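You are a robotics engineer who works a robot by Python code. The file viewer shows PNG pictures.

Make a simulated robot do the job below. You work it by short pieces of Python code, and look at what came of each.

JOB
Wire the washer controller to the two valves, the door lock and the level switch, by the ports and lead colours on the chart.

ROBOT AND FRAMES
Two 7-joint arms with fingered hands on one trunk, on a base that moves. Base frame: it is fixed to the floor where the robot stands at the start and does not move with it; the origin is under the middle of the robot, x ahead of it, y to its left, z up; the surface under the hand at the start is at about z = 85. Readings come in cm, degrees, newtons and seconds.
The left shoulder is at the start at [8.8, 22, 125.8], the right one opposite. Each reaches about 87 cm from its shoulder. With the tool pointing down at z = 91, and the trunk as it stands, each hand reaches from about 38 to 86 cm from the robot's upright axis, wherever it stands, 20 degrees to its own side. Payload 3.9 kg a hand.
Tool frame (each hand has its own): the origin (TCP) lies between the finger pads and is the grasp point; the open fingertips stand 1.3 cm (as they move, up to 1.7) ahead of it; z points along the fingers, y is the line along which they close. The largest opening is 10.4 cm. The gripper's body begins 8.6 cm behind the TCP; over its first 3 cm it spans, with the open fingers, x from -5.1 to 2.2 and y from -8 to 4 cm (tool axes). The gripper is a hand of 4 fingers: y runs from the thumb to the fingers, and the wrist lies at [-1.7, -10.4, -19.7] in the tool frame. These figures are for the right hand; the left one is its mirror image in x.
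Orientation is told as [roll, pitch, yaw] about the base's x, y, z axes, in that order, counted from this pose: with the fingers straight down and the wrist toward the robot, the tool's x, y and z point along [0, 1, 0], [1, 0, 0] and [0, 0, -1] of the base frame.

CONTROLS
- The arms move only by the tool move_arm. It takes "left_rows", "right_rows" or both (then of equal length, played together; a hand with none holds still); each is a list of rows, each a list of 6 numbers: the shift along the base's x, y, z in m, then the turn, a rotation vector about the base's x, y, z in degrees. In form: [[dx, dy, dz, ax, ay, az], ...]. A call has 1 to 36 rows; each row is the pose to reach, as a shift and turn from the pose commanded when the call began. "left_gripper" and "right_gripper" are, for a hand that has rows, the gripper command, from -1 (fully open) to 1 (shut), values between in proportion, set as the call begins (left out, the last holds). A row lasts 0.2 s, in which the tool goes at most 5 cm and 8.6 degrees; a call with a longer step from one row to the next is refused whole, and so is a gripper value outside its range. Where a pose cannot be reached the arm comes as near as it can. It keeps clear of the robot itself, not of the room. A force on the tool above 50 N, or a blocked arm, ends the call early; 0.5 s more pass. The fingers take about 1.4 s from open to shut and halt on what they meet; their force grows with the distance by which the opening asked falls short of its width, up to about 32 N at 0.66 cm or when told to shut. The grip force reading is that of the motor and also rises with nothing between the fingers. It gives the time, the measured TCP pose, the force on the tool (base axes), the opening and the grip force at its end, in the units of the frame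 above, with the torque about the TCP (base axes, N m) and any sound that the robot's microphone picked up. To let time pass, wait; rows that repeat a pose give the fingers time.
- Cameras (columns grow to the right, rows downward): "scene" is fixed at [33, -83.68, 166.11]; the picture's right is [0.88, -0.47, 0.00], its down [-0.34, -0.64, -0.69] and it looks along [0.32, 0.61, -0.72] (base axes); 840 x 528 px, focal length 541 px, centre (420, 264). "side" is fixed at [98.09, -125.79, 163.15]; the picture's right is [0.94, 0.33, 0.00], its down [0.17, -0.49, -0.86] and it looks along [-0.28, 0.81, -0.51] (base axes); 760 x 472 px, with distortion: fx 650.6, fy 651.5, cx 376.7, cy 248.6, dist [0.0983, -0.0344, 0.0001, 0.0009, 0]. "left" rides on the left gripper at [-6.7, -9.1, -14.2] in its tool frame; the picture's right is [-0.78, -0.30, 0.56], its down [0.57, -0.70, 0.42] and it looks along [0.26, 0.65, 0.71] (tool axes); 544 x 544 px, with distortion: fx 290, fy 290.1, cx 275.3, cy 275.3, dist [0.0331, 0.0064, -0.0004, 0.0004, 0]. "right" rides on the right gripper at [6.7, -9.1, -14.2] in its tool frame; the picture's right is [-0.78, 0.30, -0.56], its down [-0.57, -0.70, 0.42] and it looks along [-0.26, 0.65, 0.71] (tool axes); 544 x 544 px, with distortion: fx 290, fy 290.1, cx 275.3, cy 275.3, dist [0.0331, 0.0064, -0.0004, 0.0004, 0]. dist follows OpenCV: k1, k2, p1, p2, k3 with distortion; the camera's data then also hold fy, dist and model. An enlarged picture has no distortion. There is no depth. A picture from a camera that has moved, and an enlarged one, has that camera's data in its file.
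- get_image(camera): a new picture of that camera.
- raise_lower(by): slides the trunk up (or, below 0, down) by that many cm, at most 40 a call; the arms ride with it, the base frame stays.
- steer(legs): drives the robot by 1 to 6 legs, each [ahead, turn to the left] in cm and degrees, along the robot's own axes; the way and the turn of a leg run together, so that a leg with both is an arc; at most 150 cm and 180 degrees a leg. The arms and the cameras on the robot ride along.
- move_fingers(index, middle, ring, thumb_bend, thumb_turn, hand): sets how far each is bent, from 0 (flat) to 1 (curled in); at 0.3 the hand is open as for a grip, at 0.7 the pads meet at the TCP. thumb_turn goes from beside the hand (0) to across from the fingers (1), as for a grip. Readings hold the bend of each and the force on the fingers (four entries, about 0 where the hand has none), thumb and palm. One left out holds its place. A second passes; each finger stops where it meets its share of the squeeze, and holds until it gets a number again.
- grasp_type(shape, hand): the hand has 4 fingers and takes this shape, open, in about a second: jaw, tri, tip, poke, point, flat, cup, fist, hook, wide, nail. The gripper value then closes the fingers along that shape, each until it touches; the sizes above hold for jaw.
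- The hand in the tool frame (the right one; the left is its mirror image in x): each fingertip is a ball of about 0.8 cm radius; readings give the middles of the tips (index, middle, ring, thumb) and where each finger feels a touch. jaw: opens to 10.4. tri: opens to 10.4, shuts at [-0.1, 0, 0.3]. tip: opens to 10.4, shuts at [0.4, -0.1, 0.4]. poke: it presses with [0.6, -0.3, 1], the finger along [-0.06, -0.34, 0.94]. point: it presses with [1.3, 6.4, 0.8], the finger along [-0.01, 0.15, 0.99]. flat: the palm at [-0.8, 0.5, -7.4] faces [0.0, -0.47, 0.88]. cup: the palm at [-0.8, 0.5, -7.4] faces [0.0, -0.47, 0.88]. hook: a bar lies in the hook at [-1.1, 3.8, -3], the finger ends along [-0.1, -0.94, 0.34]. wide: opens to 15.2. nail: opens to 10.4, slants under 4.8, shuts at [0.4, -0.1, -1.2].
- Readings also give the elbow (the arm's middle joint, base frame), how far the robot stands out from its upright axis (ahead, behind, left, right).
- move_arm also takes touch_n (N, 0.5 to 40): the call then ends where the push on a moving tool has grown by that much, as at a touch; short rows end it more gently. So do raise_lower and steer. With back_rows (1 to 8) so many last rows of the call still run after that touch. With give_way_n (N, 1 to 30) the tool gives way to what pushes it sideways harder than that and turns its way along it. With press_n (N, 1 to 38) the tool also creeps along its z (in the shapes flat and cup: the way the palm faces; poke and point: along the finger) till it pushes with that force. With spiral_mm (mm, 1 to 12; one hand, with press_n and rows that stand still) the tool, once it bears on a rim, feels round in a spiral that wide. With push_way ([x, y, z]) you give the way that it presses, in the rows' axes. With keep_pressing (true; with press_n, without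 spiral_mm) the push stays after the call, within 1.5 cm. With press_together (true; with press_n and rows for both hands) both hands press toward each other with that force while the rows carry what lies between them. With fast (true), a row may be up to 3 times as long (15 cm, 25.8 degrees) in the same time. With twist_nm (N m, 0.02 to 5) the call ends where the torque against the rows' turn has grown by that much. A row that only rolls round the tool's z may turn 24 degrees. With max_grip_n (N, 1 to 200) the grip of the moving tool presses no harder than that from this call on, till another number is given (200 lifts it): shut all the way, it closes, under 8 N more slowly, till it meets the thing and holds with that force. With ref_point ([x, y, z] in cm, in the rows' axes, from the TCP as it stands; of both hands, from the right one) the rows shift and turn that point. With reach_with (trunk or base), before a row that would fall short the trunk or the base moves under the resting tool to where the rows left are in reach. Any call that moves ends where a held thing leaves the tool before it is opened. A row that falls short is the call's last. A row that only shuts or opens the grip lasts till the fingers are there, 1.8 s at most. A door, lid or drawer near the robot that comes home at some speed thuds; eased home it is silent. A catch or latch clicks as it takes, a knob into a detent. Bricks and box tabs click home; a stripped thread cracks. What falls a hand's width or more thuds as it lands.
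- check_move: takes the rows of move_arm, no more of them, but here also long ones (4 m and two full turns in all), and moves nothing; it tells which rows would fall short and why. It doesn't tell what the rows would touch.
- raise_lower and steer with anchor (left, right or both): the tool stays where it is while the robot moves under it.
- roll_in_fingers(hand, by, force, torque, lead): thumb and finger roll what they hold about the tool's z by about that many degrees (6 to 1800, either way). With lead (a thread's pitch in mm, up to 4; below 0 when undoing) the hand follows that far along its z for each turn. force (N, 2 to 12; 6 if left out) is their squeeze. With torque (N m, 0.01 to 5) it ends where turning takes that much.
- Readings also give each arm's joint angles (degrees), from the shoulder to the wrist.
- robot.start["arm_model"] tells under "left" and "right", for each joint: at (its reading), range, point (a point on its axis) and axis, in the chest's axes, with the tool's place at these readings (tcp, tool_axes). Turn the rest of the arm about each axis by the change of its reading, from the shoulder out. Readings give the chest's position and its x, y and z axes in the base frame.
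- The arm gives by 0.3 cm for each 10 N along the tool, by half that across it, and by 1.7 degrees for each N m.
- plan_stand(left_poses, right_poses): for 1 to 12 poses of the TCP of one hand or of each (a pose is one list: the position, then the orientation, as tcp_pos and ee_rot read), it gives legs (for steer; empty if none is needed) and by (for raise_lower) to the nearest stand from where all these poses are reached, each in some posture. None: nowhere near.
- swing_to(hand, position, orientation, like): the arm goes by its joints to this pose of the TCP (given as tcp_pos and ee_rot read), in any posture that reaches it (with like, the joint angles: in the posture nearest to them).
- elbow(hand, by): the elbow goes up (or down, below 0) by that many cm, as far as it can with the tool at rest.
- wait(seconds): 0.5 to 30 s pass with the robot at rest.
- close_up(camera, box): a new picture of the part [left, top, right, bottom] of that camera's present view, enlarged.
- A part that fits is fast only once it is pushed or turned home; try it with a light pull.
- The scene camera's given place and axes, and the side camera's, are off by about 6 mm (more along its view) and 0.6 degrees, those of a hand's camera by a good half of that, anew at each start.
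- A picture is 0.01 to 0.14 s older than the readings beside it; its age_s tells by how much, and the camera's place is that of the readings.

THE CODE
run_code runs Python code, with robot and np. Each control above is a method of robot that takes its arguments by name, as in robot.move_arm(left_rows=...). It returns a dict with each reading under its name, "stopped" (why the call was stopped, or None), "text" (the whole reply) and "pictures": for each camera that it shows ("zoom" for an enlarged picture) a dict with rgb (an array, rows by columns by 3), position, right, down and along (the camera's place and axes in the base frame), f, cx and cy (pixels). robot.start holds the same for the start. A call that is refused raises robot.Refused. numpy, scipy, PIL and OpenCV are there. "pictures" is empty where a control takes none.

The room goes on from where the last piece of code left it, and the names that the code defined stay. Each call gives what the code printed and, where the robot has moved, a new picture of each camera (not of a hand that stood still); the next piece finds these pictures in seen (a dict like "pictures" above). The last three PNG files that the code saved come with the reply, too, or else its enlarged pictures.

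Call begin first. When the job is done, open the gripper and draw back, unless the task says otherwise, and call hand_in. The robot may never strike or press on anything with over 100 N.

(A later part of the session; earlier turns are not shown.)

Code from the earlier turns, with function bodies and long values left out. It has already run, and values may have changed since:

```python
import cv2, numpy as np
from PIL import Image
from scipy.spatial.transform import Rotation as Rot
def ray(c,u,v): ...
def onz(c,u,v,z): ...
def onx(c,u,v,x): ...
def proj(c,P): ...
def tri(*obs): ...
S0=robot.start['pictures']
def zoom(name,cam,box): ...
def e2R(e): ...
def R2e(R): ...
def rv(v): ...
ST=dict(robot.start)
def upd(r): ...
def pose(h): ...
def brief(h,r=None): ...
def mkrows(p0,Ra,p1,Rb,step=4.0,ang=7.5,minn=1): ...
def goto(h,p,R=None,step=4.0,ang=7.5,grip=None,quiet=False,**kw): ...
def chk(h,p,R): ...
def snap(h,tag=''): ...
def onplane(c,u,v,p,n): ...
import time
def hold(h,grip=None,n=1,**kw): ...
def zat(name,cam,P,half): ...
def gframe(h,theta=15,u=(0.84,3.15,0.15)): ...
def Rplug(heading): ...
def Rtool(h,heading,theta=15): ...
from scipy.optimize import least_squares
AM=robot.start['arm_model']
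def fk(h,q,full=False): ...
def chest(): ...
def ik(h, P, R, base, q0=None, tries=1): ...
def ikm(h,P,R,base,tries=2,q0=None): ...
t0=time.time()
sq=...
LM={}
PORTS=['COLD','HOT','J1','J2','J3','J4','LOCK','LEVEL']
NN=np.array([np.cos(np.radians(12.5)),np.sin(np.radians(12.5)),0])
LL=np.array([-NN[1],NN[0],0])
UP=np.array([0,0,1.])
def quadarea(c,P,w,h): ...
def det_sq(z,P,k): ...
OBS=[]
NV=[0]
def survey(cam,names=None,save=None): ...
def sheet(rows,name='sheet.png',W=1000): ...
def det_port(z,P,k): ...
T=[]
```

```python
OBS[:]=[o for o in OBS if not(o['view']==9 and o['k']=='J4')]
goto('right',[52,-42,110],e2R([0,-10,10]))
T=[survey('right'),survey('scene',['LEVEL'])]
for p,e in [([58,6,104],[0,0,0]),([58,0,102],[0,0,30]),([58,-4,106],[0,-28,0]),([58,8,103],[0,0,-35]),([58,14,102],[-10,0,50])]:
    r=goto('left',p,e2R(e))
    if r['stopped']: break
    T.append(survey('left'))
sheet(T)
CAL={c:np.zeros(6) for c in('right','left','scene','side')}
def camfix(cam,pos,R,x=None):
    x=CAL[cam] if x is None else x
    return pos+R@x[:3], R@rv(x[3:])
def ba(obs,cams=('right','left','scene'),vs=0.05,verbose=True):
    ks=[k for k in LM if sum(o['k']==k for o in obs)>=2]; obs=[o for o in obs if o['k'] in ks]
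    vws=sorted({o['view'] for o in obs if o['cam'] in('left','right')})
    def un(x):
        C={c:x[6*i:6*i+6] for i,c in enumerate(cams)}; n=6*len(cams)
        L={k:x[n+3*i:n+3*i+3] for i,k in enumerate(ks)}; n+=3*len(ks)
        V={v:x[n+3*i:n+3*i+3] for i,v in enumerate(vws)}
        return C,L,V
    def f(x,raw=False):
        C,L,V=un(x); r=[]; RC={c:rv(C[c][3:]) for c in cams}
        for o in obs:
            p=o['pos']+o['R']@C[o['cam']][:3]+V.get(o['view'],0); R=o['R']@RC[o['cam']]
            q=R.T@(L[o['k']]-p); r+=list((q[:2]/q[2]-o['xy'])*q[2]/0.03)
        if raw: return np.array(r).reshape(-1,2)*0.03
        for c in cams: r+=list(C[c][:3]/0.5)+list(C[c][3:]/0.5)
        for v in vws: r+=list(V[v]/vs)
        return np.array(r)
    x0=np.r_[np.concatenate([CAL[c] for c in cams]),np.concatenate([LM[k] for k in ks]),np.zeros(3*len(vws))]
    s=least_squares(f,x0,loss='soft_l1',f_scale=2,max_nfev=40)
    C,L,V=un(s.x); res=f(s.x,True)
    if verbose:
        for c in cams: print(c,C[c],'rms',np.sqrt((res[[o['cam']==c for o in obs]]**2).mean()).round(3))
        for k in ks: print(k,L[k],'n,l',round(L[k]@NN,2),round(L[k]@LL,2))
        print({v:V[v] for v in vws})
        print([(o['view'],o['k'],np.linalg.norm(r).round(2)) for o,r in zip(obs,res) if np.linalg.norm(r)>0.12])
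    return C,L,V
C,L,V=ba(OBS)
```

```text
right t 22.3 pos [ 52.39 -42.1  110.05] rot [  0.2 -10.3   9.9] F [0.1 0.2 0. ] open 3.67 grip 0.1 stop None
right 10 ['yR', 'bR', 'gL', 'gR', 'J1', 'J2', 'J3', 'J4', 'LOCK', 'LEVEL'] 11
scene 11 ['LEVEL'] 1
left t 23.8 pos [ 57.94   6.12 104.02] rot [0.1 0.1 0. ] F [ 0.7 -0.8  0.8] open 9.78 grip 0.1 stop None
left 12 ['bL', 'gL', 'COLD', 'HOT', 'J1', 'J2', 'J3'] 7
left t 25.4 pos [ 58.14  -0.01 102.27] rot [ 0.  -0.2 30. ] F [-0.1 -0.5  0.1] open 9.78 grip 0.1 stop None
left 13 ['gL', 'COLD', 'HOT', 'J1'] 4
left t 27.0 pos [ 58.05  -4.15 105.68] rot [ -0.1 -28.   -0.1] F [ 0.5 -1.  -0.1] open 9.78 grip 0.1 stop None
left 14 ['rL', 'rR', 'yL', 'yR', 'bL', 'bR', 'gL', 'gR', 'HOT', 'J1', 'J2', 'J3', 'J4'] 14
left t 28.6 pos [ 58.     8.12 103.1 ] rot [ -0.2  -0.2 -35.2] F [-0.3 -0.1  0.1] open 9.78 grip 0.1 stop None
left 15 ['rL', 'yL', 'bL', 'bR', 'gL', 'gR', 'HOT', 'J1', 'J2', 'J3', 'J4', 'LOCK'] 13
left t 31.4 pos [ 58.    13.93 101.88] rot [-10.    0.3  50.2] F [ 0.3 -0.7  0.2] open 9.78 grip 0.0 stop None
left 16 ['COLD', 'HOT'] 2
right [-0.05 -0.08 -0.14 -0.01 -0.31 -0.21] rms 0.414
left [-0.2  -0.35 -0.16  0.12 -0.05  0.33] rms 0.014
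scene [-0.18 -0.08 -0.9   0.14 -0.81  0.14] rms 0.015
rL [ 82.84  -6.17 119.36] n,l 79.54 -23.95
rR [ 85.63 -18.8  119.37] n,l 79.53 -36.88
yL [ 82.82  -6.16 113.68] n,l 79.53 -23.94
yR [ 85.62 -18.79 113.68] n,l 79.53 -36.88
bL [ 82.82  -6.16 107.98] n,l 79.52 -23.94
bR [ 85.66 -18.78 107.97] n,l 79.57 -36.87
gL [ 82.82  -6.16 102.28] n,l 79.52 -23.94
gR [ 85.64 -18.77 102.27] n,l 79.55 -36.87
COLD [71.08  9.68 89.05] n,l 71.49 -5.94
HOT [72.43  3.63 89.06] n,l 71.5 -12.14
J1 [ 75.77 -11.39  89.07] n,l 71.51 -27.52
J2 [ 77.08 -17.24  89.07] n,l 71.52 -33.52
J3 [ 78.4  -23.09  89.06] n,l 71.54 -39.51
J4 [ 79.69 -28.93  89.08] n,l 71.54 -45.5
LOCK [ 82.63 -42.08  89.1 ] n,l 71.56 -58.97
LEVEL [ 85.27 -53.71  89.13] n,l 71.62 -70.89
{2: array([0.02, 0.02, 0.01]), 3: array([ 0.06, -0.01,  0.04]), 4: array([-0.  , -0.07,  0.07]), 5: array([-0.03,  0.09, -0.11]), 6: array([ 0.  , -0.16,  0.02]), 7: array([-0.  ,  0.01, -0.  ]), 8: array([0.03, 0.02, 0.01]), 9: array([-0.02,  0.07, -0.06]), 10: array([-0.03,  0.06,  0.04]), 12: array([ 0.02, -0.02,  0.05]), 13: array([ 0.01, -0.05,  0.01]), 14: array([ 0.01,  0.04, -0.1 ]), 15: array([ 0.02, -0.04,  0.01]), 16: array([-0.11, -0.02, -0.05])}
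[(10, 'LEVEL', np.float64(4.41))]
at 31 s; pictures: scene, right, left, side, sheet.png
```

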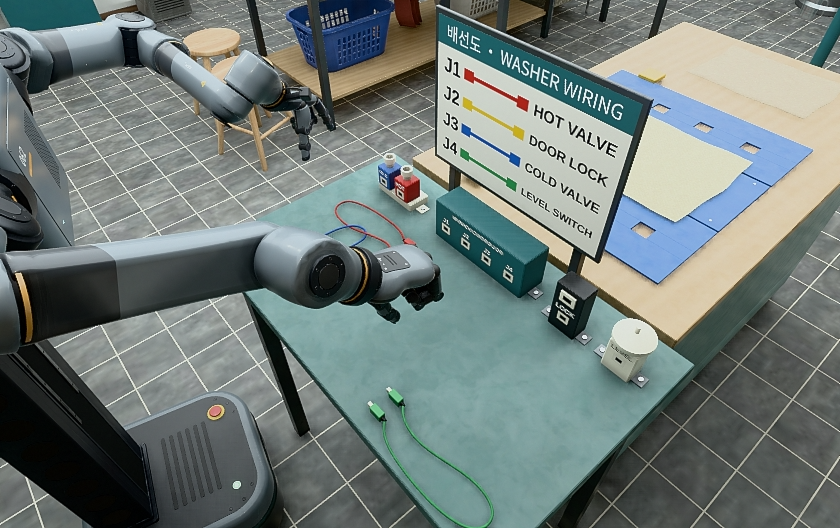

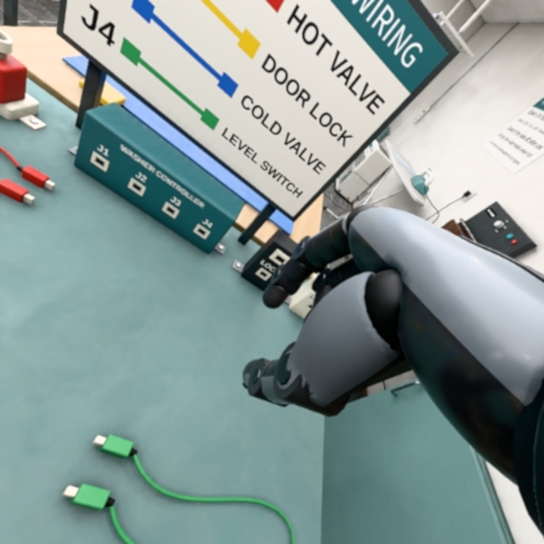

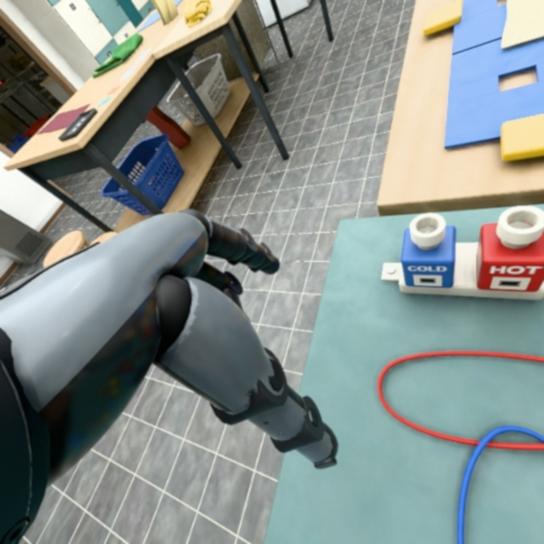

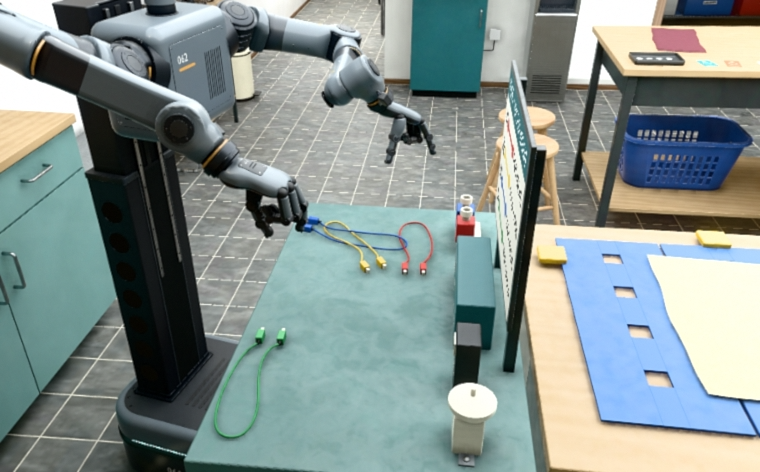

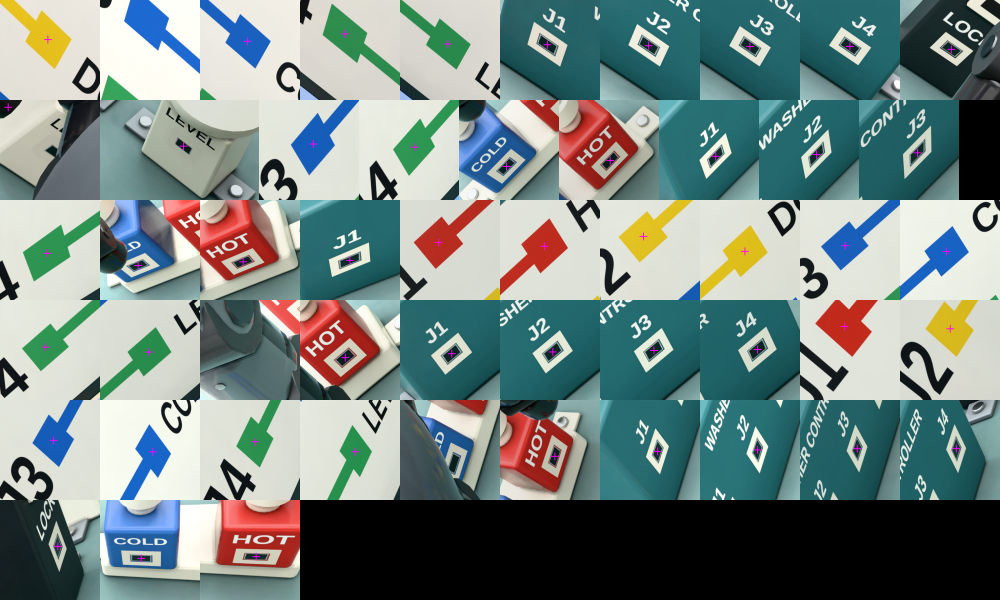

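```python
OBS[:]=[o for o in OBS if not(o['view']==10 and o['k']=='LEVEL')]
C,L,V=ba(OBS,verbose=False); CAL.update(C); LM.update(L)
print({k:(round(LM[k]@NN,2),round(LM[k]@LL,2),round(LM[k][2],2)) for k in PORTS})
def cor(c,cam):
    R=np.stack([c['right'],c['down'],c['along']],1); p,R=camfix(cam,np.array(c['position']),R)
    d=dict(c); d.update(position=p,right=R[:,0],down=R[:,1],along=R[:,2],cx=c['cx']-0.5,cy=c['cy']-0.5,cam=cam); return d
def pic(cam): return cor(robot.get_image(camera=cam)['pictures'][cam],cam)
def look(cam,P,half=3.2,c=None):
    c=c or pic(cam); H,W=c['rgb'].shape[:2]; dep=(np.array(P)-c['position'])@c['along']
    if dep<3: return None
    u,v=proj(c,P)
    if not(3<u<W-3 and 3<v<H-3): return None
    hy=min(half*c['f']/dep,H/2-1); hx=hy*W/H
    u=min(max(u,hx),W-hx); v=min(max(v,hy),H-hy)
    return cor(robot.close_up(camera=cam,box=[float(u-hx),float(v-hy),float(u+hx),float(v+hy)])['pictures']['zoom'],cam)
HUE={'r':(1,10,110,50),'y':(25,9,100,60),'b':(109,9,130,40),'g':(69,10,95,35)}
def masks(z,col):
    hsv=cv2.cvtColor(cv2.GaussianBlur(z['rgb'],(0,0),1.0),cv2.COLOR_RGB2HSV).astype(int); H,S,V=hsv[...,0],hsv[...,1],hsv[...,2]
    h0,dh0,s0,v0=HUE[col]; dh=np.minimum(abs(H-h0),180-abs(H-h0))
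    body=((dh<dh0)&(S>s0)&(V>v0)).astype(np.uint8)
    rgb=cv2.GaussianBlur(z['rgb'],(0,0),1.0).astype(int)
    nose=((rgb[...,0]>rgb[...,2]-8)&(S<60)&(V>105)).astype(np.uint8)
    return body,nose
DIM=np.array([2.7,1.65,1.25,0.9,1.0,0.62])
SG=np.array([[a,b,c] for a in(-1,1) for b in(-1,1) for c in(-1,1)],float)
SPH=np.array([[a,b,c] for a in(-1,0,1) for b in(-1,0,1) for c in(-1,0,1) if (a,b,c)!=(0,0,0)],float); SPH/=np.linalg.norm(SPH,axis=1)[:,None]
def partpts(part,D=None):
    D=DIM if D is None else D
    if part==0: c=np.zeros(3); h=D[:3]/2; r=0.13
    else: c=np.array([D[0]/2+D[3]/2-0.1,0,0]); h=np.array([D[3]/2+0.1,D[4]/2,D[5]/2]); r=0.06
    return c+SG*(h-r),r
def hull(z,p,R,part,D=None):
    Q,r=partpts(part,D); W=p+Q@R.T; uv=proj(z,W); dep=(W.mean(0)-z['position'])@z['along']
    idx=cv2.convexHull(uv.astype(np.float32),returnPoints=False)[:,0]
    return uv[idx],r*z['f']/dep*1.03,dep/z['f']
def sdist(pts,poly):
    a=poly; b=np.roll(poly,-1,0); e=b-a; d=pts[:,None]-a[None]
    t=np.clip((d*e).sum(2)/np.maximum((e*e).sum(1),1e-9),0,1); dist=np.linalg.norm(d-t[...,None]*e,axis=2).min(1)
    cr=e[None,:,0]*d[...,1]-e[None,:,1]*d[...,0]; ins=(cr>=0).all(1)|(cr<=0).all(1)
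    return np.where(ins,-dist,dist)
def contour(z,col,p,R,grow=0.8):
    out=[]; ms=masks(z,col); dark=cv2.dilate((cv2.GaussianBlur(z['rgb'],(0,0),1).max(2)<0).astype(np.uint8),np.ones((3,3)))
    for part,m in enumerate(ms):
        poly,r,s=hull(z,p,R,part); roi=np.zeros_like(m); cv2.fillConvexPoly(roi,poly.astype(np.int32),1); core=roi.copy()
        roi=(cv2.distanceTransform(1-roi,cv2.DIST_L2,5)<r+grow/s).astype(np.uint8)
        k=int((0.5 if part==0 else 0.2)/s)|1
        m=cv2.morphologyEx(m,cv2.MORPH_CLOSE,cv2.getStructuringElement(cv2.MORPH_ELLIPSE,(int(0.12/s)|1,)*2))
        mo=cv2.morphologyEx(m,cv2.MORPH_OPEN,cv2.getStructuringElement(cv2.MORPH_ELLIPSE,(k,k)))
        m=m&cv2.dilate(mo,np.ones((k//3|1,)*2,np.uint8))&roi
        n,lab,st,_=cv2.connectedComponentsWithStats(m)
        if n<2: out.append(np.zeros((0,2))); continue
        ov=[((lab==i)&(core>0)).sum()+0.2*st[i,4] for i in range(1,n)]; m=(lab==1+int(np.argmax(ov))).astype(np.uint8)
        c_=max(cv2.findContours(m,cv2.RETR_EXTERNAL,cv2.CHAIN_APPROX_NONE)[0],key=len)[:,0]
        oth=cv2.dilate(ms[1-part],np.ones((int(0.14/s)|1,)*2,np.uint8)); edge=1-cv2.erode(roi,np.ones((3,3),np.uint8),borderValue=0)
        c_=c_[(oth[c_[:,1],c_[:,0]]==0)&(edge[c_[:,1],c_[:,0]]==0)]
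        out.append(c_[::max(1,len(c_)//(90 if part==0 else 45))].astype(float))
    return out
def resid(z,cs,p,R,D=None,fs=0.04):
    r=[]
    for part,pts in enumerate(cs):
        if len(pts)==0: continue
        poly,rr,s=hull(z,p,R,part,D); d=(sdist(pts,poly)-rr+0.5)*s/fs
        r.append(np.where(d<0,-np.sqrt(np.log1p(d*d)),np.sqrt(2*(np.sqrt(1+d*d)-1))))
    return np.concatenate(r) if r else np.zeros(0)
def fitplug(zs,col,p,R,prior=None,freeD=False,grows=(1.2,0.5,0.3)):
    p=np.array(p,float); D=DIM.copy()
    for gi,gr in enumerate(grows):
        CS=[contour(z,col,p,R,gr) for z in zs]; fs=[0.2,0.06,0.03][min(2,gi+3-len(grows))]
        def f(x):
            pp=p+x[:3]; RR=rv(x[3:6]*10)@R; DD=x[6:] if freeD else None
            r=[resid(z,cs,pp,RR,DD,fs) for z,cs in zip(zs,CS)]
            if prior is not None: r.append(prior(pp,RR))
            r.append(x[:6]*0.05)
            return np.concatenate(r)
        s=least_squares(f,np.r_[np.zeros(6),D] if freeD else np.zeros(6),diff_step=None,x_scale=0.1,jac=lambda x:njac(f,x),max_nfev=30)
        p=p+s.x[:3]; R=rv(s.x[3:6]*10)@R
        if freeD: D=s.x[6:]
    return p,R,D,CS
def njac(f,x,e=0.003):
    f0=f(x); return np.stack([(f(x+e*np.eye(len(x))[i])-f0)/e for i in range(len(x))],1)
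def overlay(z,p,R,cs=None,D=None,size=330,marks=()):
    t=z['rgb'].copy()
    for part in(0,1):
        Q,r=partpts(part,D); W=p+(Q[:,None]+SPH[None]*r).reshape(-1,3)@R.T
        cv2.polylines(t,[cv2.convexHull(proj(z,W).astype(np.float32)).round().astype(np.int32)],True,(255,0,255),1,cv2.LINE_AA)
        if cs is not None:
            for q in cs[part]: cv2.circle(t,(int(q[0]),int(q[1])),2,(0,0,0) if part else (255,255,255),-1)
    for P in marks:
        u,v=proj(z,P); cv2.drawMarker(t,(int(u),int(v)),(0,255,255),cv2.MARKER_CROSS,24,2)
    H,W=t.shape[:2]
    if W>H: t=t[:,(W-H)//2:(W+H)//2]
    return cv2.resize(t,(size,size),interpolation=cv2.INTER_AREA)
def Rside(hd): return rv([0,0,hd])@rv([90,0,0])
def desc(p,R): return 'pos %s head %.1f pitch %.1f roll %.1f'%(p,*Rot.from_matrix(R).as_euler('ZYX',degrees=True))
goto('left',[56,-2,104],e2R([0,0,0]))
sc_=pic('scene')
PL={}
for k,uv,hd in [('r1',(410,244),-75),('r2',(396,254),-75),('y1',(370,262),-50),('y2',(363,275),-50),('b1',(250,259),190),('b2',(255,271),190),('g1',(396,396),100),('g2',(377,410),100)]:
    PL[k]=(onz(sc_,*uv,85.85),Rside(hd)); print(k,PL[k][0])
T=[]
for k in('r1','r2','y1'):
    zs=[z for z in(look(c,PL[k][0]) for c in('scene','left','right')) if z is not None]
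    p,R,D,CS=fitplug(zs,k[0],*PL[k],freeD=True); print(k,desc(p,R),D)
    T.append([overlay(z,p,R,cs,D) for z,cs in zip(zs,CS)])
sheet(T)
```

```text
{'COLD': (np.float64(71.52), np.float64(-5.91), np.float64(89.03)), 'HOT': (np.float64(71.53), np.float64(-12.12), np.float64(89.04)), 'J1': (np.float64(71.55), np.float64(-27.53), np.float64(89.05)), 'J2': (np.float64(71.56), np.float64(-33.53), np.float64(89.05)), 'J3': (np.float64(71.58), np.float64(-39.53), np.float64(89.04)), 'J4': (np.float64(71.59), np.float64(-45.53), np.float64(89.05)), 'LOCK': (np.float64(71.61), np.float64(-59.03), np.float64(89.06)), 'LEVEL': (np.float64(71.68), np.float64(-71.02), np.float64(89.07))}
left t 33.3 pos [ 56.18  -1.86 104.23] rot [0.1 0.1 0.1] F [-0.2  0.  -0.4] open 9.78 grip 0.1 stop None
r1 [68.48 -9.1  85.85]
r2 [ 64.51 -10.4   85.85]
y1 [58.72 -9.94 85.85]
y2 [ 55.97 -12.63  85.85]
b1 [36.86  2.81 85.85]
b2 [36.83 -1.08 85.85]
g1 [ 49.83 -40.61  85.85]
g2 [ 45.94 -41.47  85.85]
r1 pos [68.42 -8.91 85.73] head -76.5 pitch -7.9 roll 88.5 [2.58 1.5  1.21 1.1  0.98 0.58]
r2 pos [ 64.54 -10.19  85.94] head -69.3 pitch 4.4 roll 63.9 [2.74 1.88 0.6  0.93 1.13 0.12]
y1 pos [ 49.94  -8.78 111.17] head -43.6 pitch -15.4 roll 102.1 [0.58 0.26 0.26 0.18 2.18 0.18]
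at 33 s; pictures: scene, left, side, sheet.png
```

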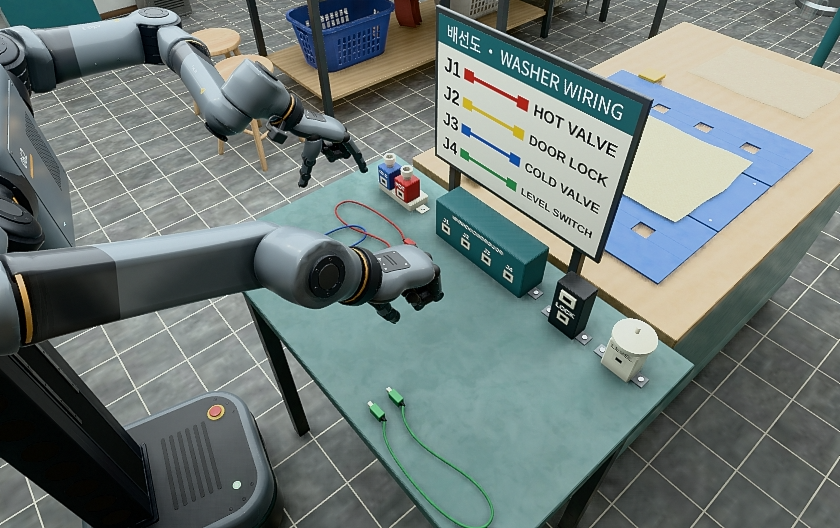

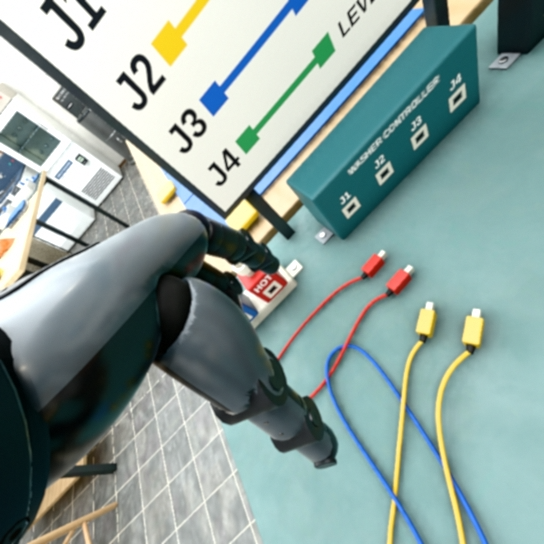

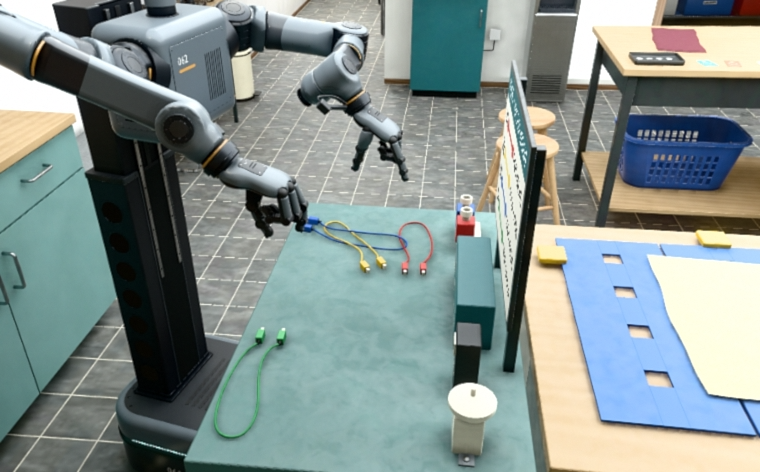

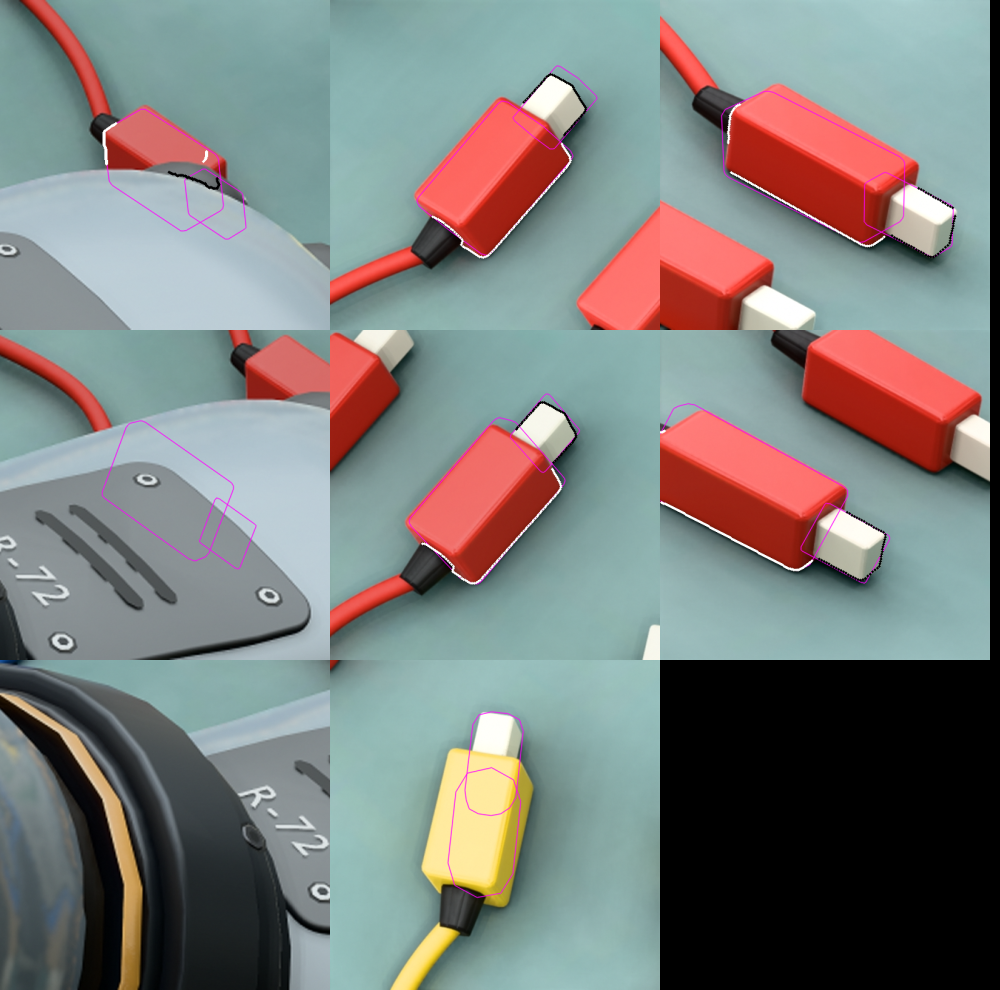

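```python
HUE={'r':(1,10,70,45),'y':(25,10,62,55),'b':(109,9,105,40),'g':(68,10,75,35)}
def masks(z,col):
    rgb=cv2.GaussianBlur(z['rgb'],(0,0),1.0)
    hsv=cv2.cvtColor(rgb,cv2.COLOR_RGB2HSV).astype(int); H,S,V=hsv[...,0],hsv[...,1],hsv[...,2]; rgb=rgb.astype(int)
    h0,dh0,s0,v0=HUE[col]; dh=np.minimum(abs(H-h0),180-abs(H-h0))
    body=((dh<dh0)&(S>s0)&(V>v0)).astype(np.uint8)
    nose=((rgb[...,0]>rgb[...,2]-10)&(S<50)&(V>100)).astype(np.uint8)
    nose=cv2.morphologyEx(nose,cv2.MORPH_OPEN,cv2.getStructuringElement(cv2.MORPH_ELLIPSE,(9,9)))
    return body,nose
goto('right',[56,-30,98],e2R([0,0,10]))
T=[]
for k in('r1','r2','y1'):
    zs=[z for z in(look(c,PL[k][0]) for c in('scene','left','right')) if z is not None]
    p,R,D,CS=fitplug(zs,k[0],*PL[k],freeD=True); print(k,desc(p,R),D)
    T.append([overlay(z,p,R,cs,D) for z,cs in zip(zs,CS)])
sheet(T)
```

```text
right t 35.0 pos [ 55.6  -30.07  98.05] rot [-0.3  0.3  9.9] F [-0.7 -0.5  0.8] open 3.67 grip 0.0 stop None
r1 pos [68.44 -9.08 85.64] head -71.4 pitch 2.3 roll 87.5 [2.73 1.81 1.27 0.93 1.83 0.12]
r2 pos [ 64.65 -10.24  85.47] head -79.7 pitch -13.8 roll 117.4 [2.61 1.35 1.77 0.88 1.72 0.93]
y1 pos [58.98 -9.79 85.37] head -46.2 pitch -0.4 roll 84.1 [2.72 1.62 1.23 0.87 0.99 0.55]
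at 35 s; pictures: scene, right, side, sheet.png
```

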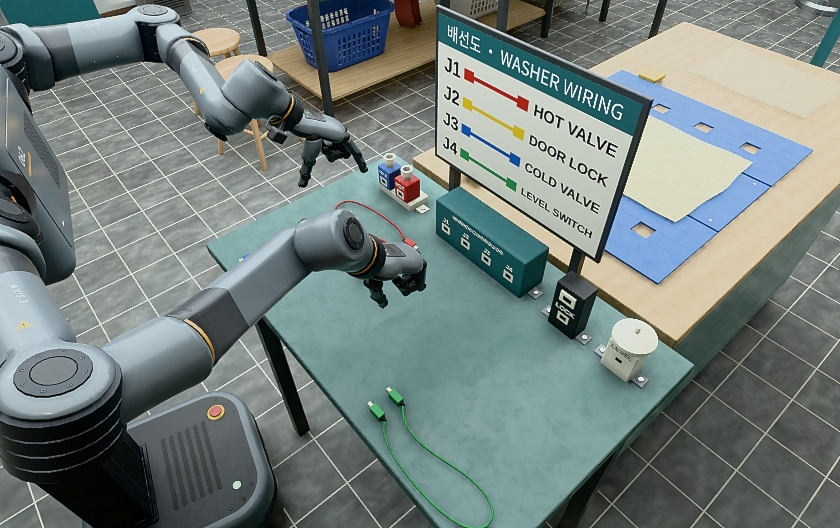

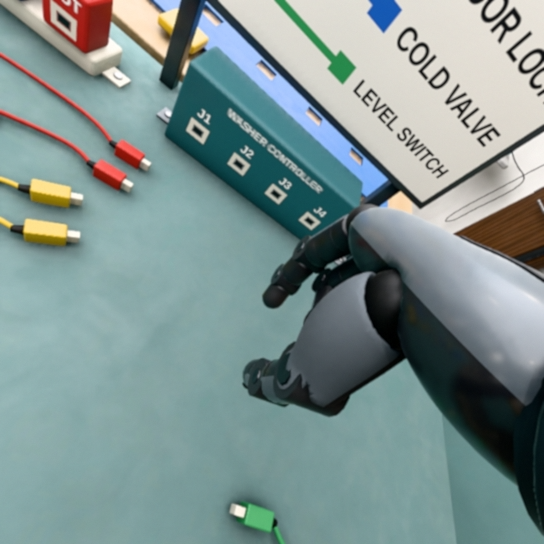

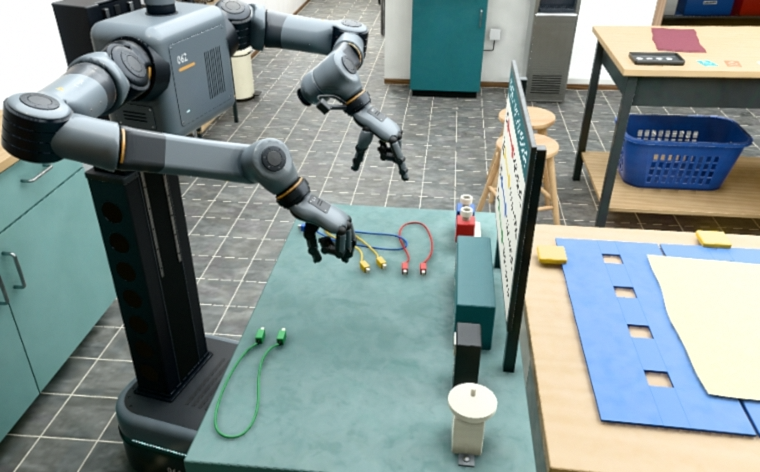

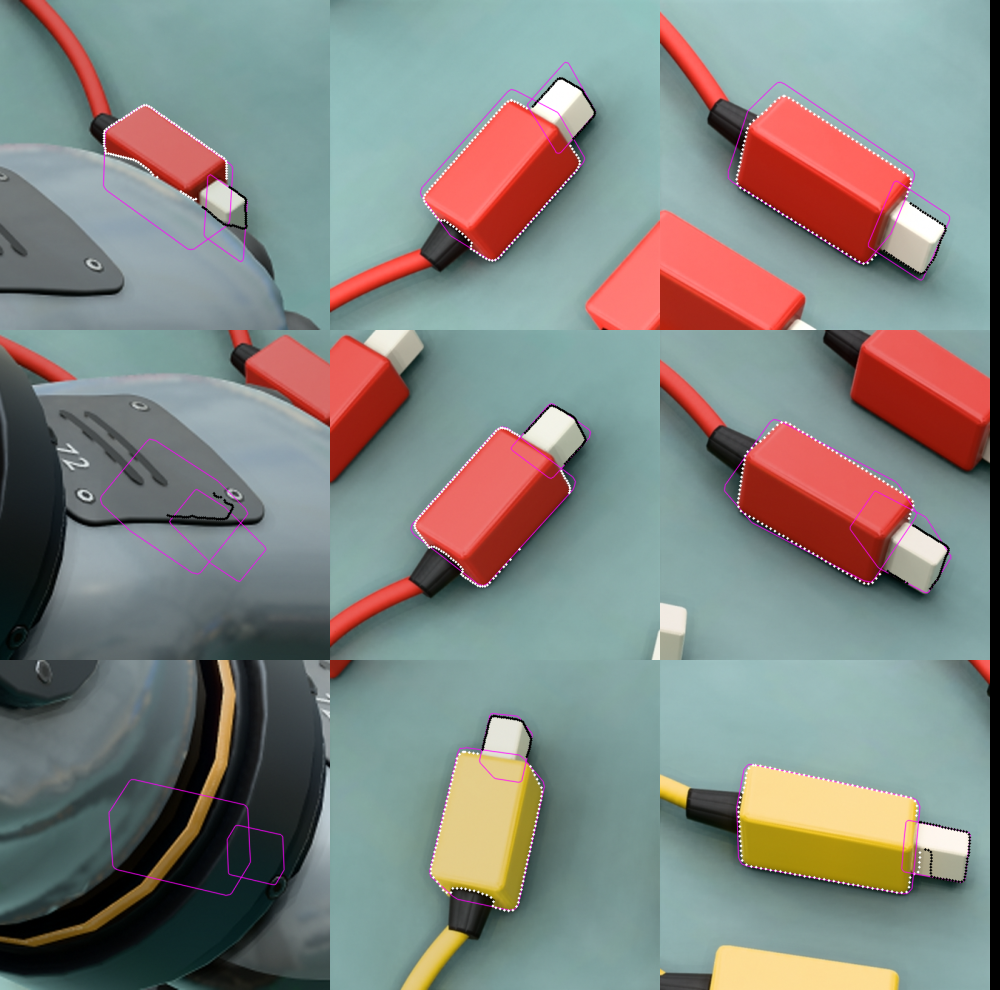

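```python
def resid(z,cs,p,R,D=None,fs=0.04):
    r=[]
    for part,pts in enumerate(cs):
        if len(pts)==0: continue
        poly,rr,s=hull(z,p,R,part,D); d=(sdist(pts,poly)-rr+0.5)*s/fs
        r.append(np.sign(d)*np.where(d<0,np.sqrt(np.log1p(d*d)),np.sqrt(np.log1p(d*d/4)*4)))
    return np.concatenate(r) if r else np.zeros(0)
def fitplug(zs,col,p,R,prior=None,freeD=False,grows=(1.2,0.6,0.3,0.25),sig=0.015):
    p=np.array(p,float); D=DIM.copy(); n=len(zs); sh=np.zeros((n,2))
    def shift(z,s): return s[0]*z['right']+s[1]*z['down']
    for gi,gr in enumerate(grows):
        CS=[contour(z,col,p+shift(z,s),R,gr) for z,s in zip(zs,sh)]; fs=[0.4,0.12,0.04,0.025][gi+4-len(grows)]
        fd=freeD and gi>=2
        def f(x):
            pp=p+x[:3]; RR=rv(x[3:6]*10)@R; S=x[6:6+2*n].reshape(n,2); DD=x[6+2*n:] if fd else None
            r=[resid(z,cs,pp+shift(z,s),RR,DD,fs) for z,cs,s in zip(zs,CS,S)]
            if prior is not None: r.append(prior(pp,RR))
            r.append(x[:6]*0.05); r.append(S.ravel()/sig*(0.025/fs if n>1 else 10))
            return np.concatenate(r)
        x0=np.r_[np.zeros(6),sh.ravel()]
        s=least_squares(f,np.r_[x0,D] if fd else x0,x_scale=0.1,jac=lambda x:njac(f,x),max_nfev=25)
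        p=p+s.x[:3]; R=rv(s.x[3:6]*10)@R; sh=s.x[6:6+2*n].reshape(n,2)
        if fd: D=s.x[6+2*n:]
    fitplug.sh=[shift(z,s) for z,s in zip(zs,sh)]
    return p,R,D,CS
def ontable(side,z=None):
    def pr(p,R):
        v=R[:,1] if side else R[:,2]
        return np.r_[v[:2]/0.002,0 if z is None else (p[2]-z)/0.005]
    return pr
T=[]
for k in('r1','r2','y1','y2'):
    zs=[z for z in(look(c,PL[k][0]) for c in('left','right')) if z is not None]
    p,R,D,CS=fitplug(zs,k[0],*PL[k],freeD=True,prior=ontable(True)); print(k,desc(p,R),D,np.array(fitplug.sh).ravel())
    T.append([overlay(z,p+s,R,cs,D,250) for z,cs,s in zip(zs,CS,fitplug.sh)])
sheet(T)
```

```text
r1 pos [68.6  -9.01 85.32] head -72.7 pitch -0.0 roll 90.0 [2.65 1.58 1.33 0.91 0.99 0.6 ] [-0.03  0.   -0.03  0.02 -0.01  0.02]
r2 pos [ 64.73 -10.22  85.32] head -72.7 pitch -0.0 roll 90.0 [2.65 1.57 1.34 0.91 1.   0.61] [-0.03  0.   -0.02  0.02 -0.01  0.02]
y1 pos [58.99 -9.75 85.31] head -46.0 pitch -0.0 roll 90.0 [2.7  1.52 1.36 0.89 0.96 0.63] [-0.02 -0.   -0.02  0.01 -0.01  0.02]
y2 pos [ 56.08 -12.57  85.31] head -45.9 pitch -0.0 roll 90.0 [2.7  1.49 1.37 0.89 0.94 0.64] [-0.02 -0.01 -0.02  0.01 -0.01  0.01]
at 35 s; pictures: sheet.png
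```

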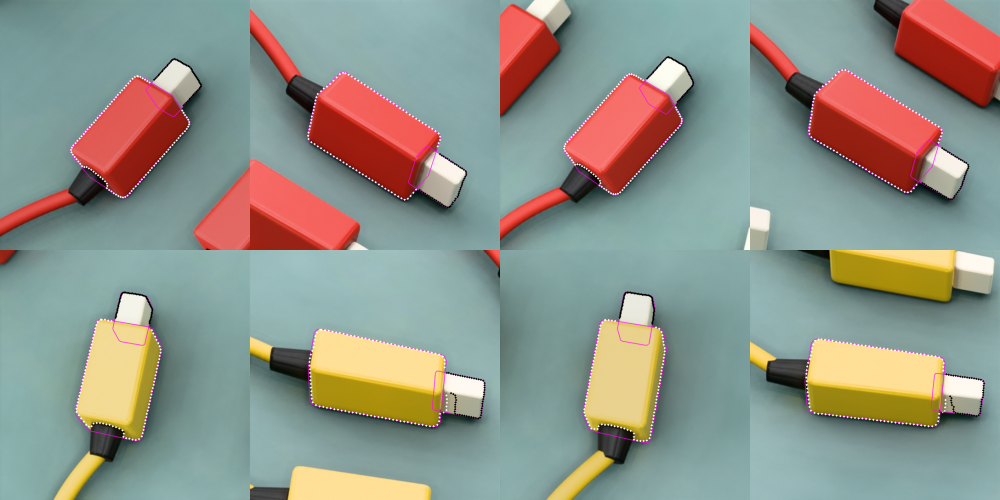

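```python
DIM[:]=[2.65,1.6,1.27,0.9,1.0,0.6]
r=upd(robot.grasp_type(shape='poke',hand='right')); print(ST['right_fingertips'],ST['right_bend'])
def fine(h,p,R=None,tol=0.05,n=3,**kw):
    R=pose(h)[1] if R is None else R
    for i in range(n):
        p0,Ra=pose(h)
        if np.linalg.norm(p0-p)<tol and np.degrees(Rot.from_matrix(R@Ra.T).magnitude())<0.3: break
        r=goto(h,p,R,quiet=True,**kw)
        if r['stopped']: break
    brief(h)
def tipw(h,i):
    p,R=pose(h); return p+R@np.array(ST[h+'_fingertips'][i])
fine('right',[56,-30,88],e2R([0,10,10]))
print(tipw('right',0))
r=goto('right',[56,-30,85],step=0.25,touch_n=2)
print(r['text'])
print(tipw('right',0))
```

```text
[[0.74, 0.65, 0.5], [-1.08, -0.36, -4.24], [-2.98, -0.71, -5.14], [1.1, 0.05, -3.63]] [0.7, 0.91, 0.93, 1.0, 0.94]
right t 39.0 pos [ 56.17 -29.98  88.11] rot [ 0.  10.4 10. ] F [ 0.3  0.3 -1.3] open 0.02 grip 0.0 stop None
[ 56.01 -29.35  87.81]
right t 41.6 pos [ 56.07 -30.06  86.07] rot [-0.1 10.5 10. ] F [0.1 0.1 1.8] open 0.02 grip 0.0 stop stopped in row 10 (right hand): the force on the tool changed by as much as was asked; the commanded pose now lies on the row's line, as far along as the tool got
clock: 41.6
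left_tcp_pos: [56.13, -2.1, 104.15]
left_ee_rot: [0.0, 0.1, 0.1]
left_ft_force: [-0.3, 0.3, 1.0]
left_ft_torque: [-0.04, 0.05, 0.04]
left_opening: 9.78
left_grip_force: 0.0
left_shape: nail
left_bend: [0.32, 0.93, 0.95, 0.3, 0.98]
left_finger forces: [0.1, 0.0, 0.0, 0.1, 0.0, 0.0]
left_fingertips: [[-1.21, 5.82, 0.24], [1.12, -0.28, -4.44], [3.01, -0.73, -5.39], [0.02, -6.0, 0.1]]
left_joint angles: [72.7, 42.0, -72.9, 114.5, 43.6, -85.9, 88.2]
left_elbow: [35.42, 33.11, 121.91]
right_tcp_pos: [56.07, -30.06, 86.07]
right_ee_rot: [-0.1, 10.5, 10.0]
right_ft_force: [0.1, 0.1, 1.8]
right_ft_torque: [-0.04, -0.02, -0.02]
right_opening: 0.02
right_grip_force: 0.0
right_shape: poke
right_bend: [0.72, 0.93, 0.95, 1.0, 1.0]
right_finger forces: [0.7, 0.0, 0.0, 0.0, 0.0, 0.0]
right_fingertips: [[0.66, -0.1, 0.41], [-1.12, -0.29, -4.6], [-3.0, -0.65, -5.34], [0.63, -0.29, -3.99]]
right_touch: [[1.06, 0.08, 1.14], -, -, -]
right_joint angles: [35.0, 73.5, -59.4, 107.2, 52.5, -48.2, 41.8]
right_elbow: [19.62, -47.76, 118.49]
right joints allow a turn about the tool's z of: [150.0, -120.0]
trunk travel left (down, up): [-69.9, 24.1]
robot x, y, heading: [0.24, 0.16, 0.3]
stands out: [62.8, 23.5, 39.0, 54.8]
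chest position: [0.13, -0.02, 124.68]
chest axes: [[1.0, 0.0, -0.0002], [0.0, 1.0, 0.0001], [0.0002, -0.0001, 1.0]]
stopped in row 10 (right hand): the force on the tool changed by as much as was asked; the commanded pose now lies on the row's line, as far along as the tool got
[ 55.78 -29.44  85.68]
at 42 s; pictures: scene, right, side
```

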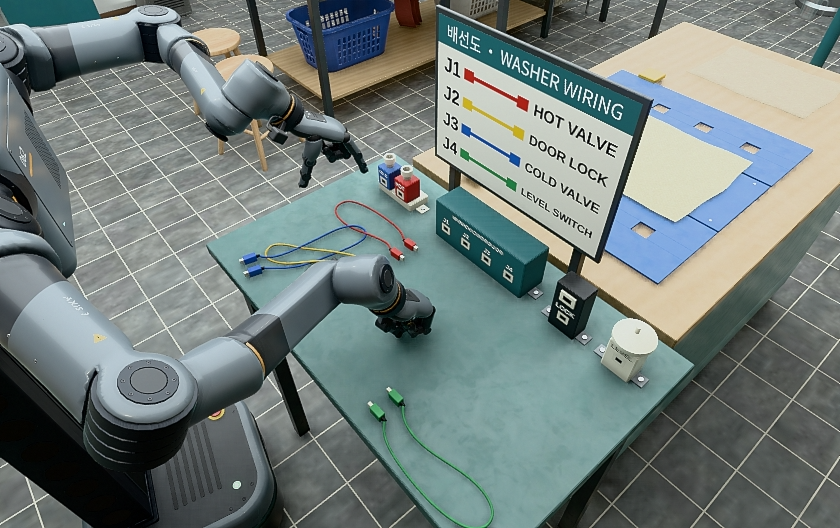

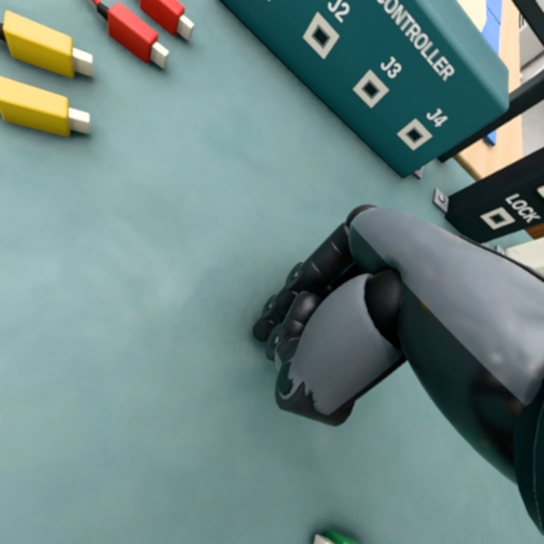

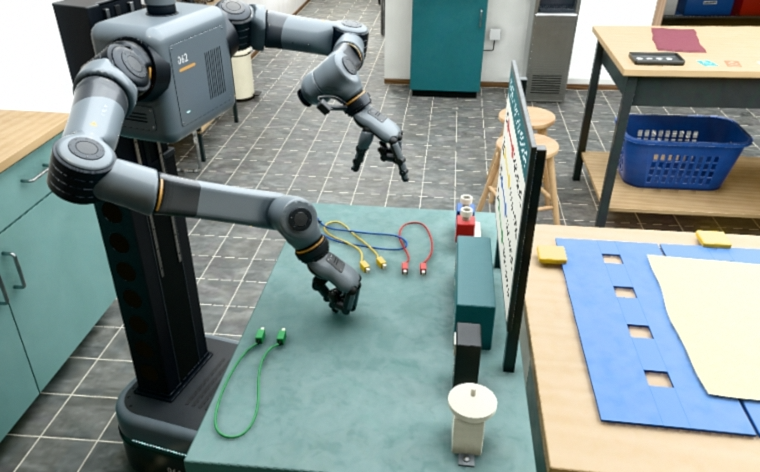

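```python
P=tipw('right',0)
T=[]
for cam in('scene','side','left','right'):
    z=look(cam,P+[0,0,0.8],3.0)
    if z is None: continue
    t=z['rgb'].copy(); u,v=proj(z,P); dep=(P-z['position'])@z['along']
    t=(255*(t/255.)**0.6).astype(np.uint8)
    cv2.circle(t,(int(u),int(v)),int(0.8*z['f']/dep),(255,0,255),1,cv2.LINE_AA)
    H,W=t.shape[:2]; t=t[:,(W-H)//2:(W+H)//2]; T.append(cv2.resize(t,(500,500)))
sheet([T])
```

```text
at 42 s; pictures: sheet.png
```

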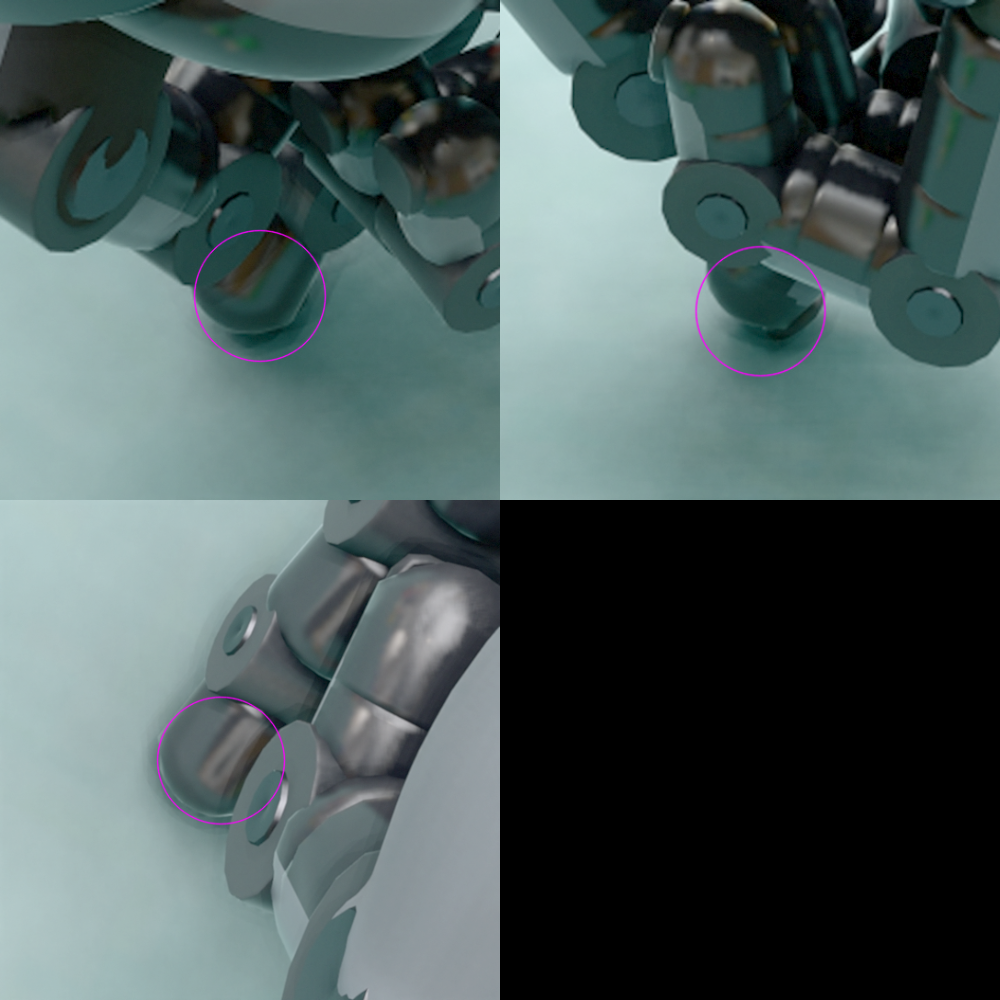

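```python
def locate(cam,names=None,keep=False,rot=False):
    n0=len(OBS); survey(cam,names); ob=OBS[n0:]
    if not keep: del OBS[n0:]
    if len(ob)<2: return None
    def f(x,raw=False):
        r=[]
        for o in ob:
            p,R=camfix(cam,o['pos'],o['R']); p=p+x[:3]; R=rv(x[3:])@R
            q=R.T@(LM[o['k']]-p); r+=list((q[:2]/q[2]-o['xy'])*q[2]/0.02)
        return np.array(r) if raw else np.r_[r,x[:3]/0.3,x[3:]/(0.2 if rot else 0.001)]
    s=least_squares(f,np.zeros(6),loss='soft_l1')
    print(cam,'offset',s.x,'res0',np.abs(f(np.zeros(6),True)).max().round(1)*0.02,'res',np.abs(f(s.x,True)).max().round(1)*0.02)
    return s.x
locate('right');locate('left');locate('scene')
T=[]
for k in('r1','y1'):
    for cams in (('left','right'),('scene','right'),('scene','left')):
        zs=[z for z in(look(c,PL[k][0]) for c in cams) if z is not None]
        p,R,D,CS=fitplug(zs,k[0],*PL[k],prior=ontable(True)); print(k,cams,desc(p,R),np.array(fitplug.sh).ravel())
        T.append([overlay(z,p+s,R,cs,D,160) for z,cs,s in zip(zs,CS,fitplug.sh)])
sheet(T)
```

```text
right 17 ['J2', 'J3', 'J4', 'LOCK'] 4
right offset [ 0.07  0.04 -0.11  0.    0.   -0.  ] res0 0.146 res 0.012
left 18 ['yL', 'bL', 'gL', 'gR', 'HOT', 'J1', 'J2', 'J3', 'J4'] 10
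left offset [-0.14 -0.1  -0.05 -0.   -0.    0.  ] res0 0.22 res 0.08199999999999999
scene 19 ['rL', 'rR', 'yL', 'yR', 'bL', 'bR', 'gL', 'gR', 'COLD', 'HOT', 'J1', 'J2', 'J3', 'J4', 'LOCK', 'LEVEL'] 16
scene offset [ 0. -0. -0.  0.  0. -0.] res0 0.022000000000000002 res 0.02
r1 ('left', 'right') pos [68.59 -8.98 85.76] head -72.5 pitch -0.1 roll 89.9 [ 0.02 -0.01  0.01 -0.03 -0.01 -0.02]
r1 ('scene', 'right') pos [68.43 -9.04 85.82] head -73.0 pitch -0.3 roll 90.0 [-0.02  0.   -0.01  0.01 -0.03  0.01]
r1 ('scene', 'left') pos [68.5  -8.98 85.83] head -72.9 pitch -0.1 roll 89.9 [-0.07 -0.02 -0.05  0.05 -0.    0.04]
y1 ('left', 'right') pos [58.98 -9.74 85.84] head -46.0 pitch -0.0 roll 89.7 [ 0.04  0.01  0.04 -0.06 -0.04 -0.03]
y1 ('scene', 'right') pos [58.85 -9.87 85.91] head -46.1 pitch -0.0 roll 90.0 [ 0.   -0.   -0.   -0.   -0.01 -0.  ]
y1 ('scene', 'left') pos [58.7  -9.66 86.68] head -46.0 pitch 0.0 roll 89.9 [ 0.   -0.   -0.   -0.   -0.01 -0.01]
at 42 s; pictures: sheet.png
```

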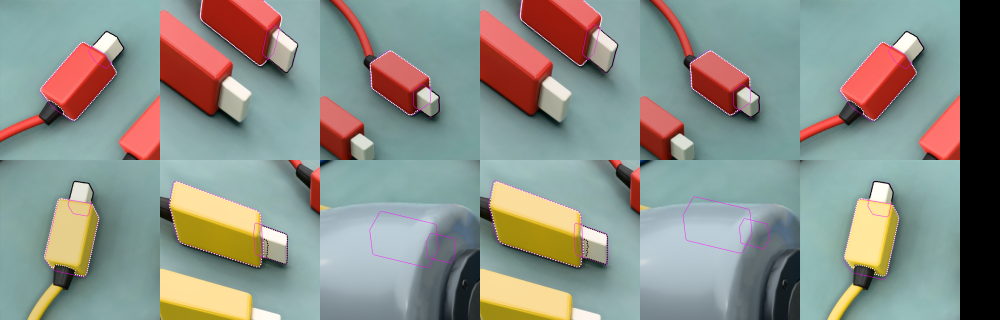

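```python
TZ=85.02
def rel(h,ds,ws=None,grip=None,quiet=False,**kw):
    ds=np.atleast_2d(np.array(ds,float)); ws=np.zeros_like(ds) if ws is None else np.atleast_2d(np.array(ws,float))
    a={h+'_rows':[[float(x) for x in np.r_[d/100,w]] for d,w in zip(ds,ws)]}
    if grip is not None: a[h+'_gripper']=float(grip)
    r=upd(robot.move_arm(**a,**kw))
    if not quiet: brief(h)
    return r
def line(h,d,w=(0,0,0),step=2.0,ang=6,**kw):
    d=np.array(d,float); w=np.array(w,float); n=int(max(1,np.ceil(np.linalg.norm(d)/step),np.ceil(np.linalg.norm(w)/ang)))
    t=(np.arange(n)+1)[:,None]/n
    return rel(h,d*t,w*t,**kw)
line('right',[0,0,5])
def measure(k,cams,side=True,zfix=True,show=True,size=330):
    zs=[z for z in(look(c,PL[k][0]) for c in cams) if z is not None]
    p,R,D,CS=fitplug(zs,k[0],*PL[k],prior=ontable(side,(TZ+(DIM[1] if side else DIM[2])/2) if zfix else None))
    print(k,[z['cam'] for z in zs],desc(p,R),'n,l',round(p@NN,2),round(p@LL,2),np.array(fitplug.sh).ravel())
    PL[k]=(p,R); measure.tiles=[overlay(z,p+s,R,cs,None,size) for z,cs,s in zip(zs,CS,fitplug.sh)]
    if show: sheet([measure.tiles])
    return p,R
for k in('r1','r2','y1','y2'): pass
goto('right',[47.9,-41,91],e2R([0,0,10]))
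measure('g1',['right'],show=False); t1=measure.tiles
measure('g2',['right'],show=False); sheet([t1,measure.tiles])
print(ST['right_fingertips'])
```

```text
right t 42.7 pos [ 55.87 -30.08  91.21] rot [-0.1 10.4 10. ] F [0.2 0.1 0.1] open 0.02 grip 0.0 stop None
right t 44.0 pos [ 48.11 -41.04  90.99] rot [0.  0.  9.9] F [-0.7 -0.2  0.4] open 0.02 grip 0.1 stop None
g1 ['right'] pos [ 49.66 -40.8   85.82] head 104.1 pitch -0.0 roll 90.0 n,l 39.65 -50.58 [-0. -0. -0.]
g2 ['right'] pos [ 45.79 -41.78  85.82] head 104.3 pitch -0.0 roll 90.2 n,l 35.66 -50.7 [-0. -0. -0.]
[[0.7, -0.02, 0.25], [-1.12, -0.29, -4.6], [-3.0, -0.65, -5.34], [0.63, -0.29, -3.99]]
at 44 s; pictures: scene, right, side, sheet.png
```

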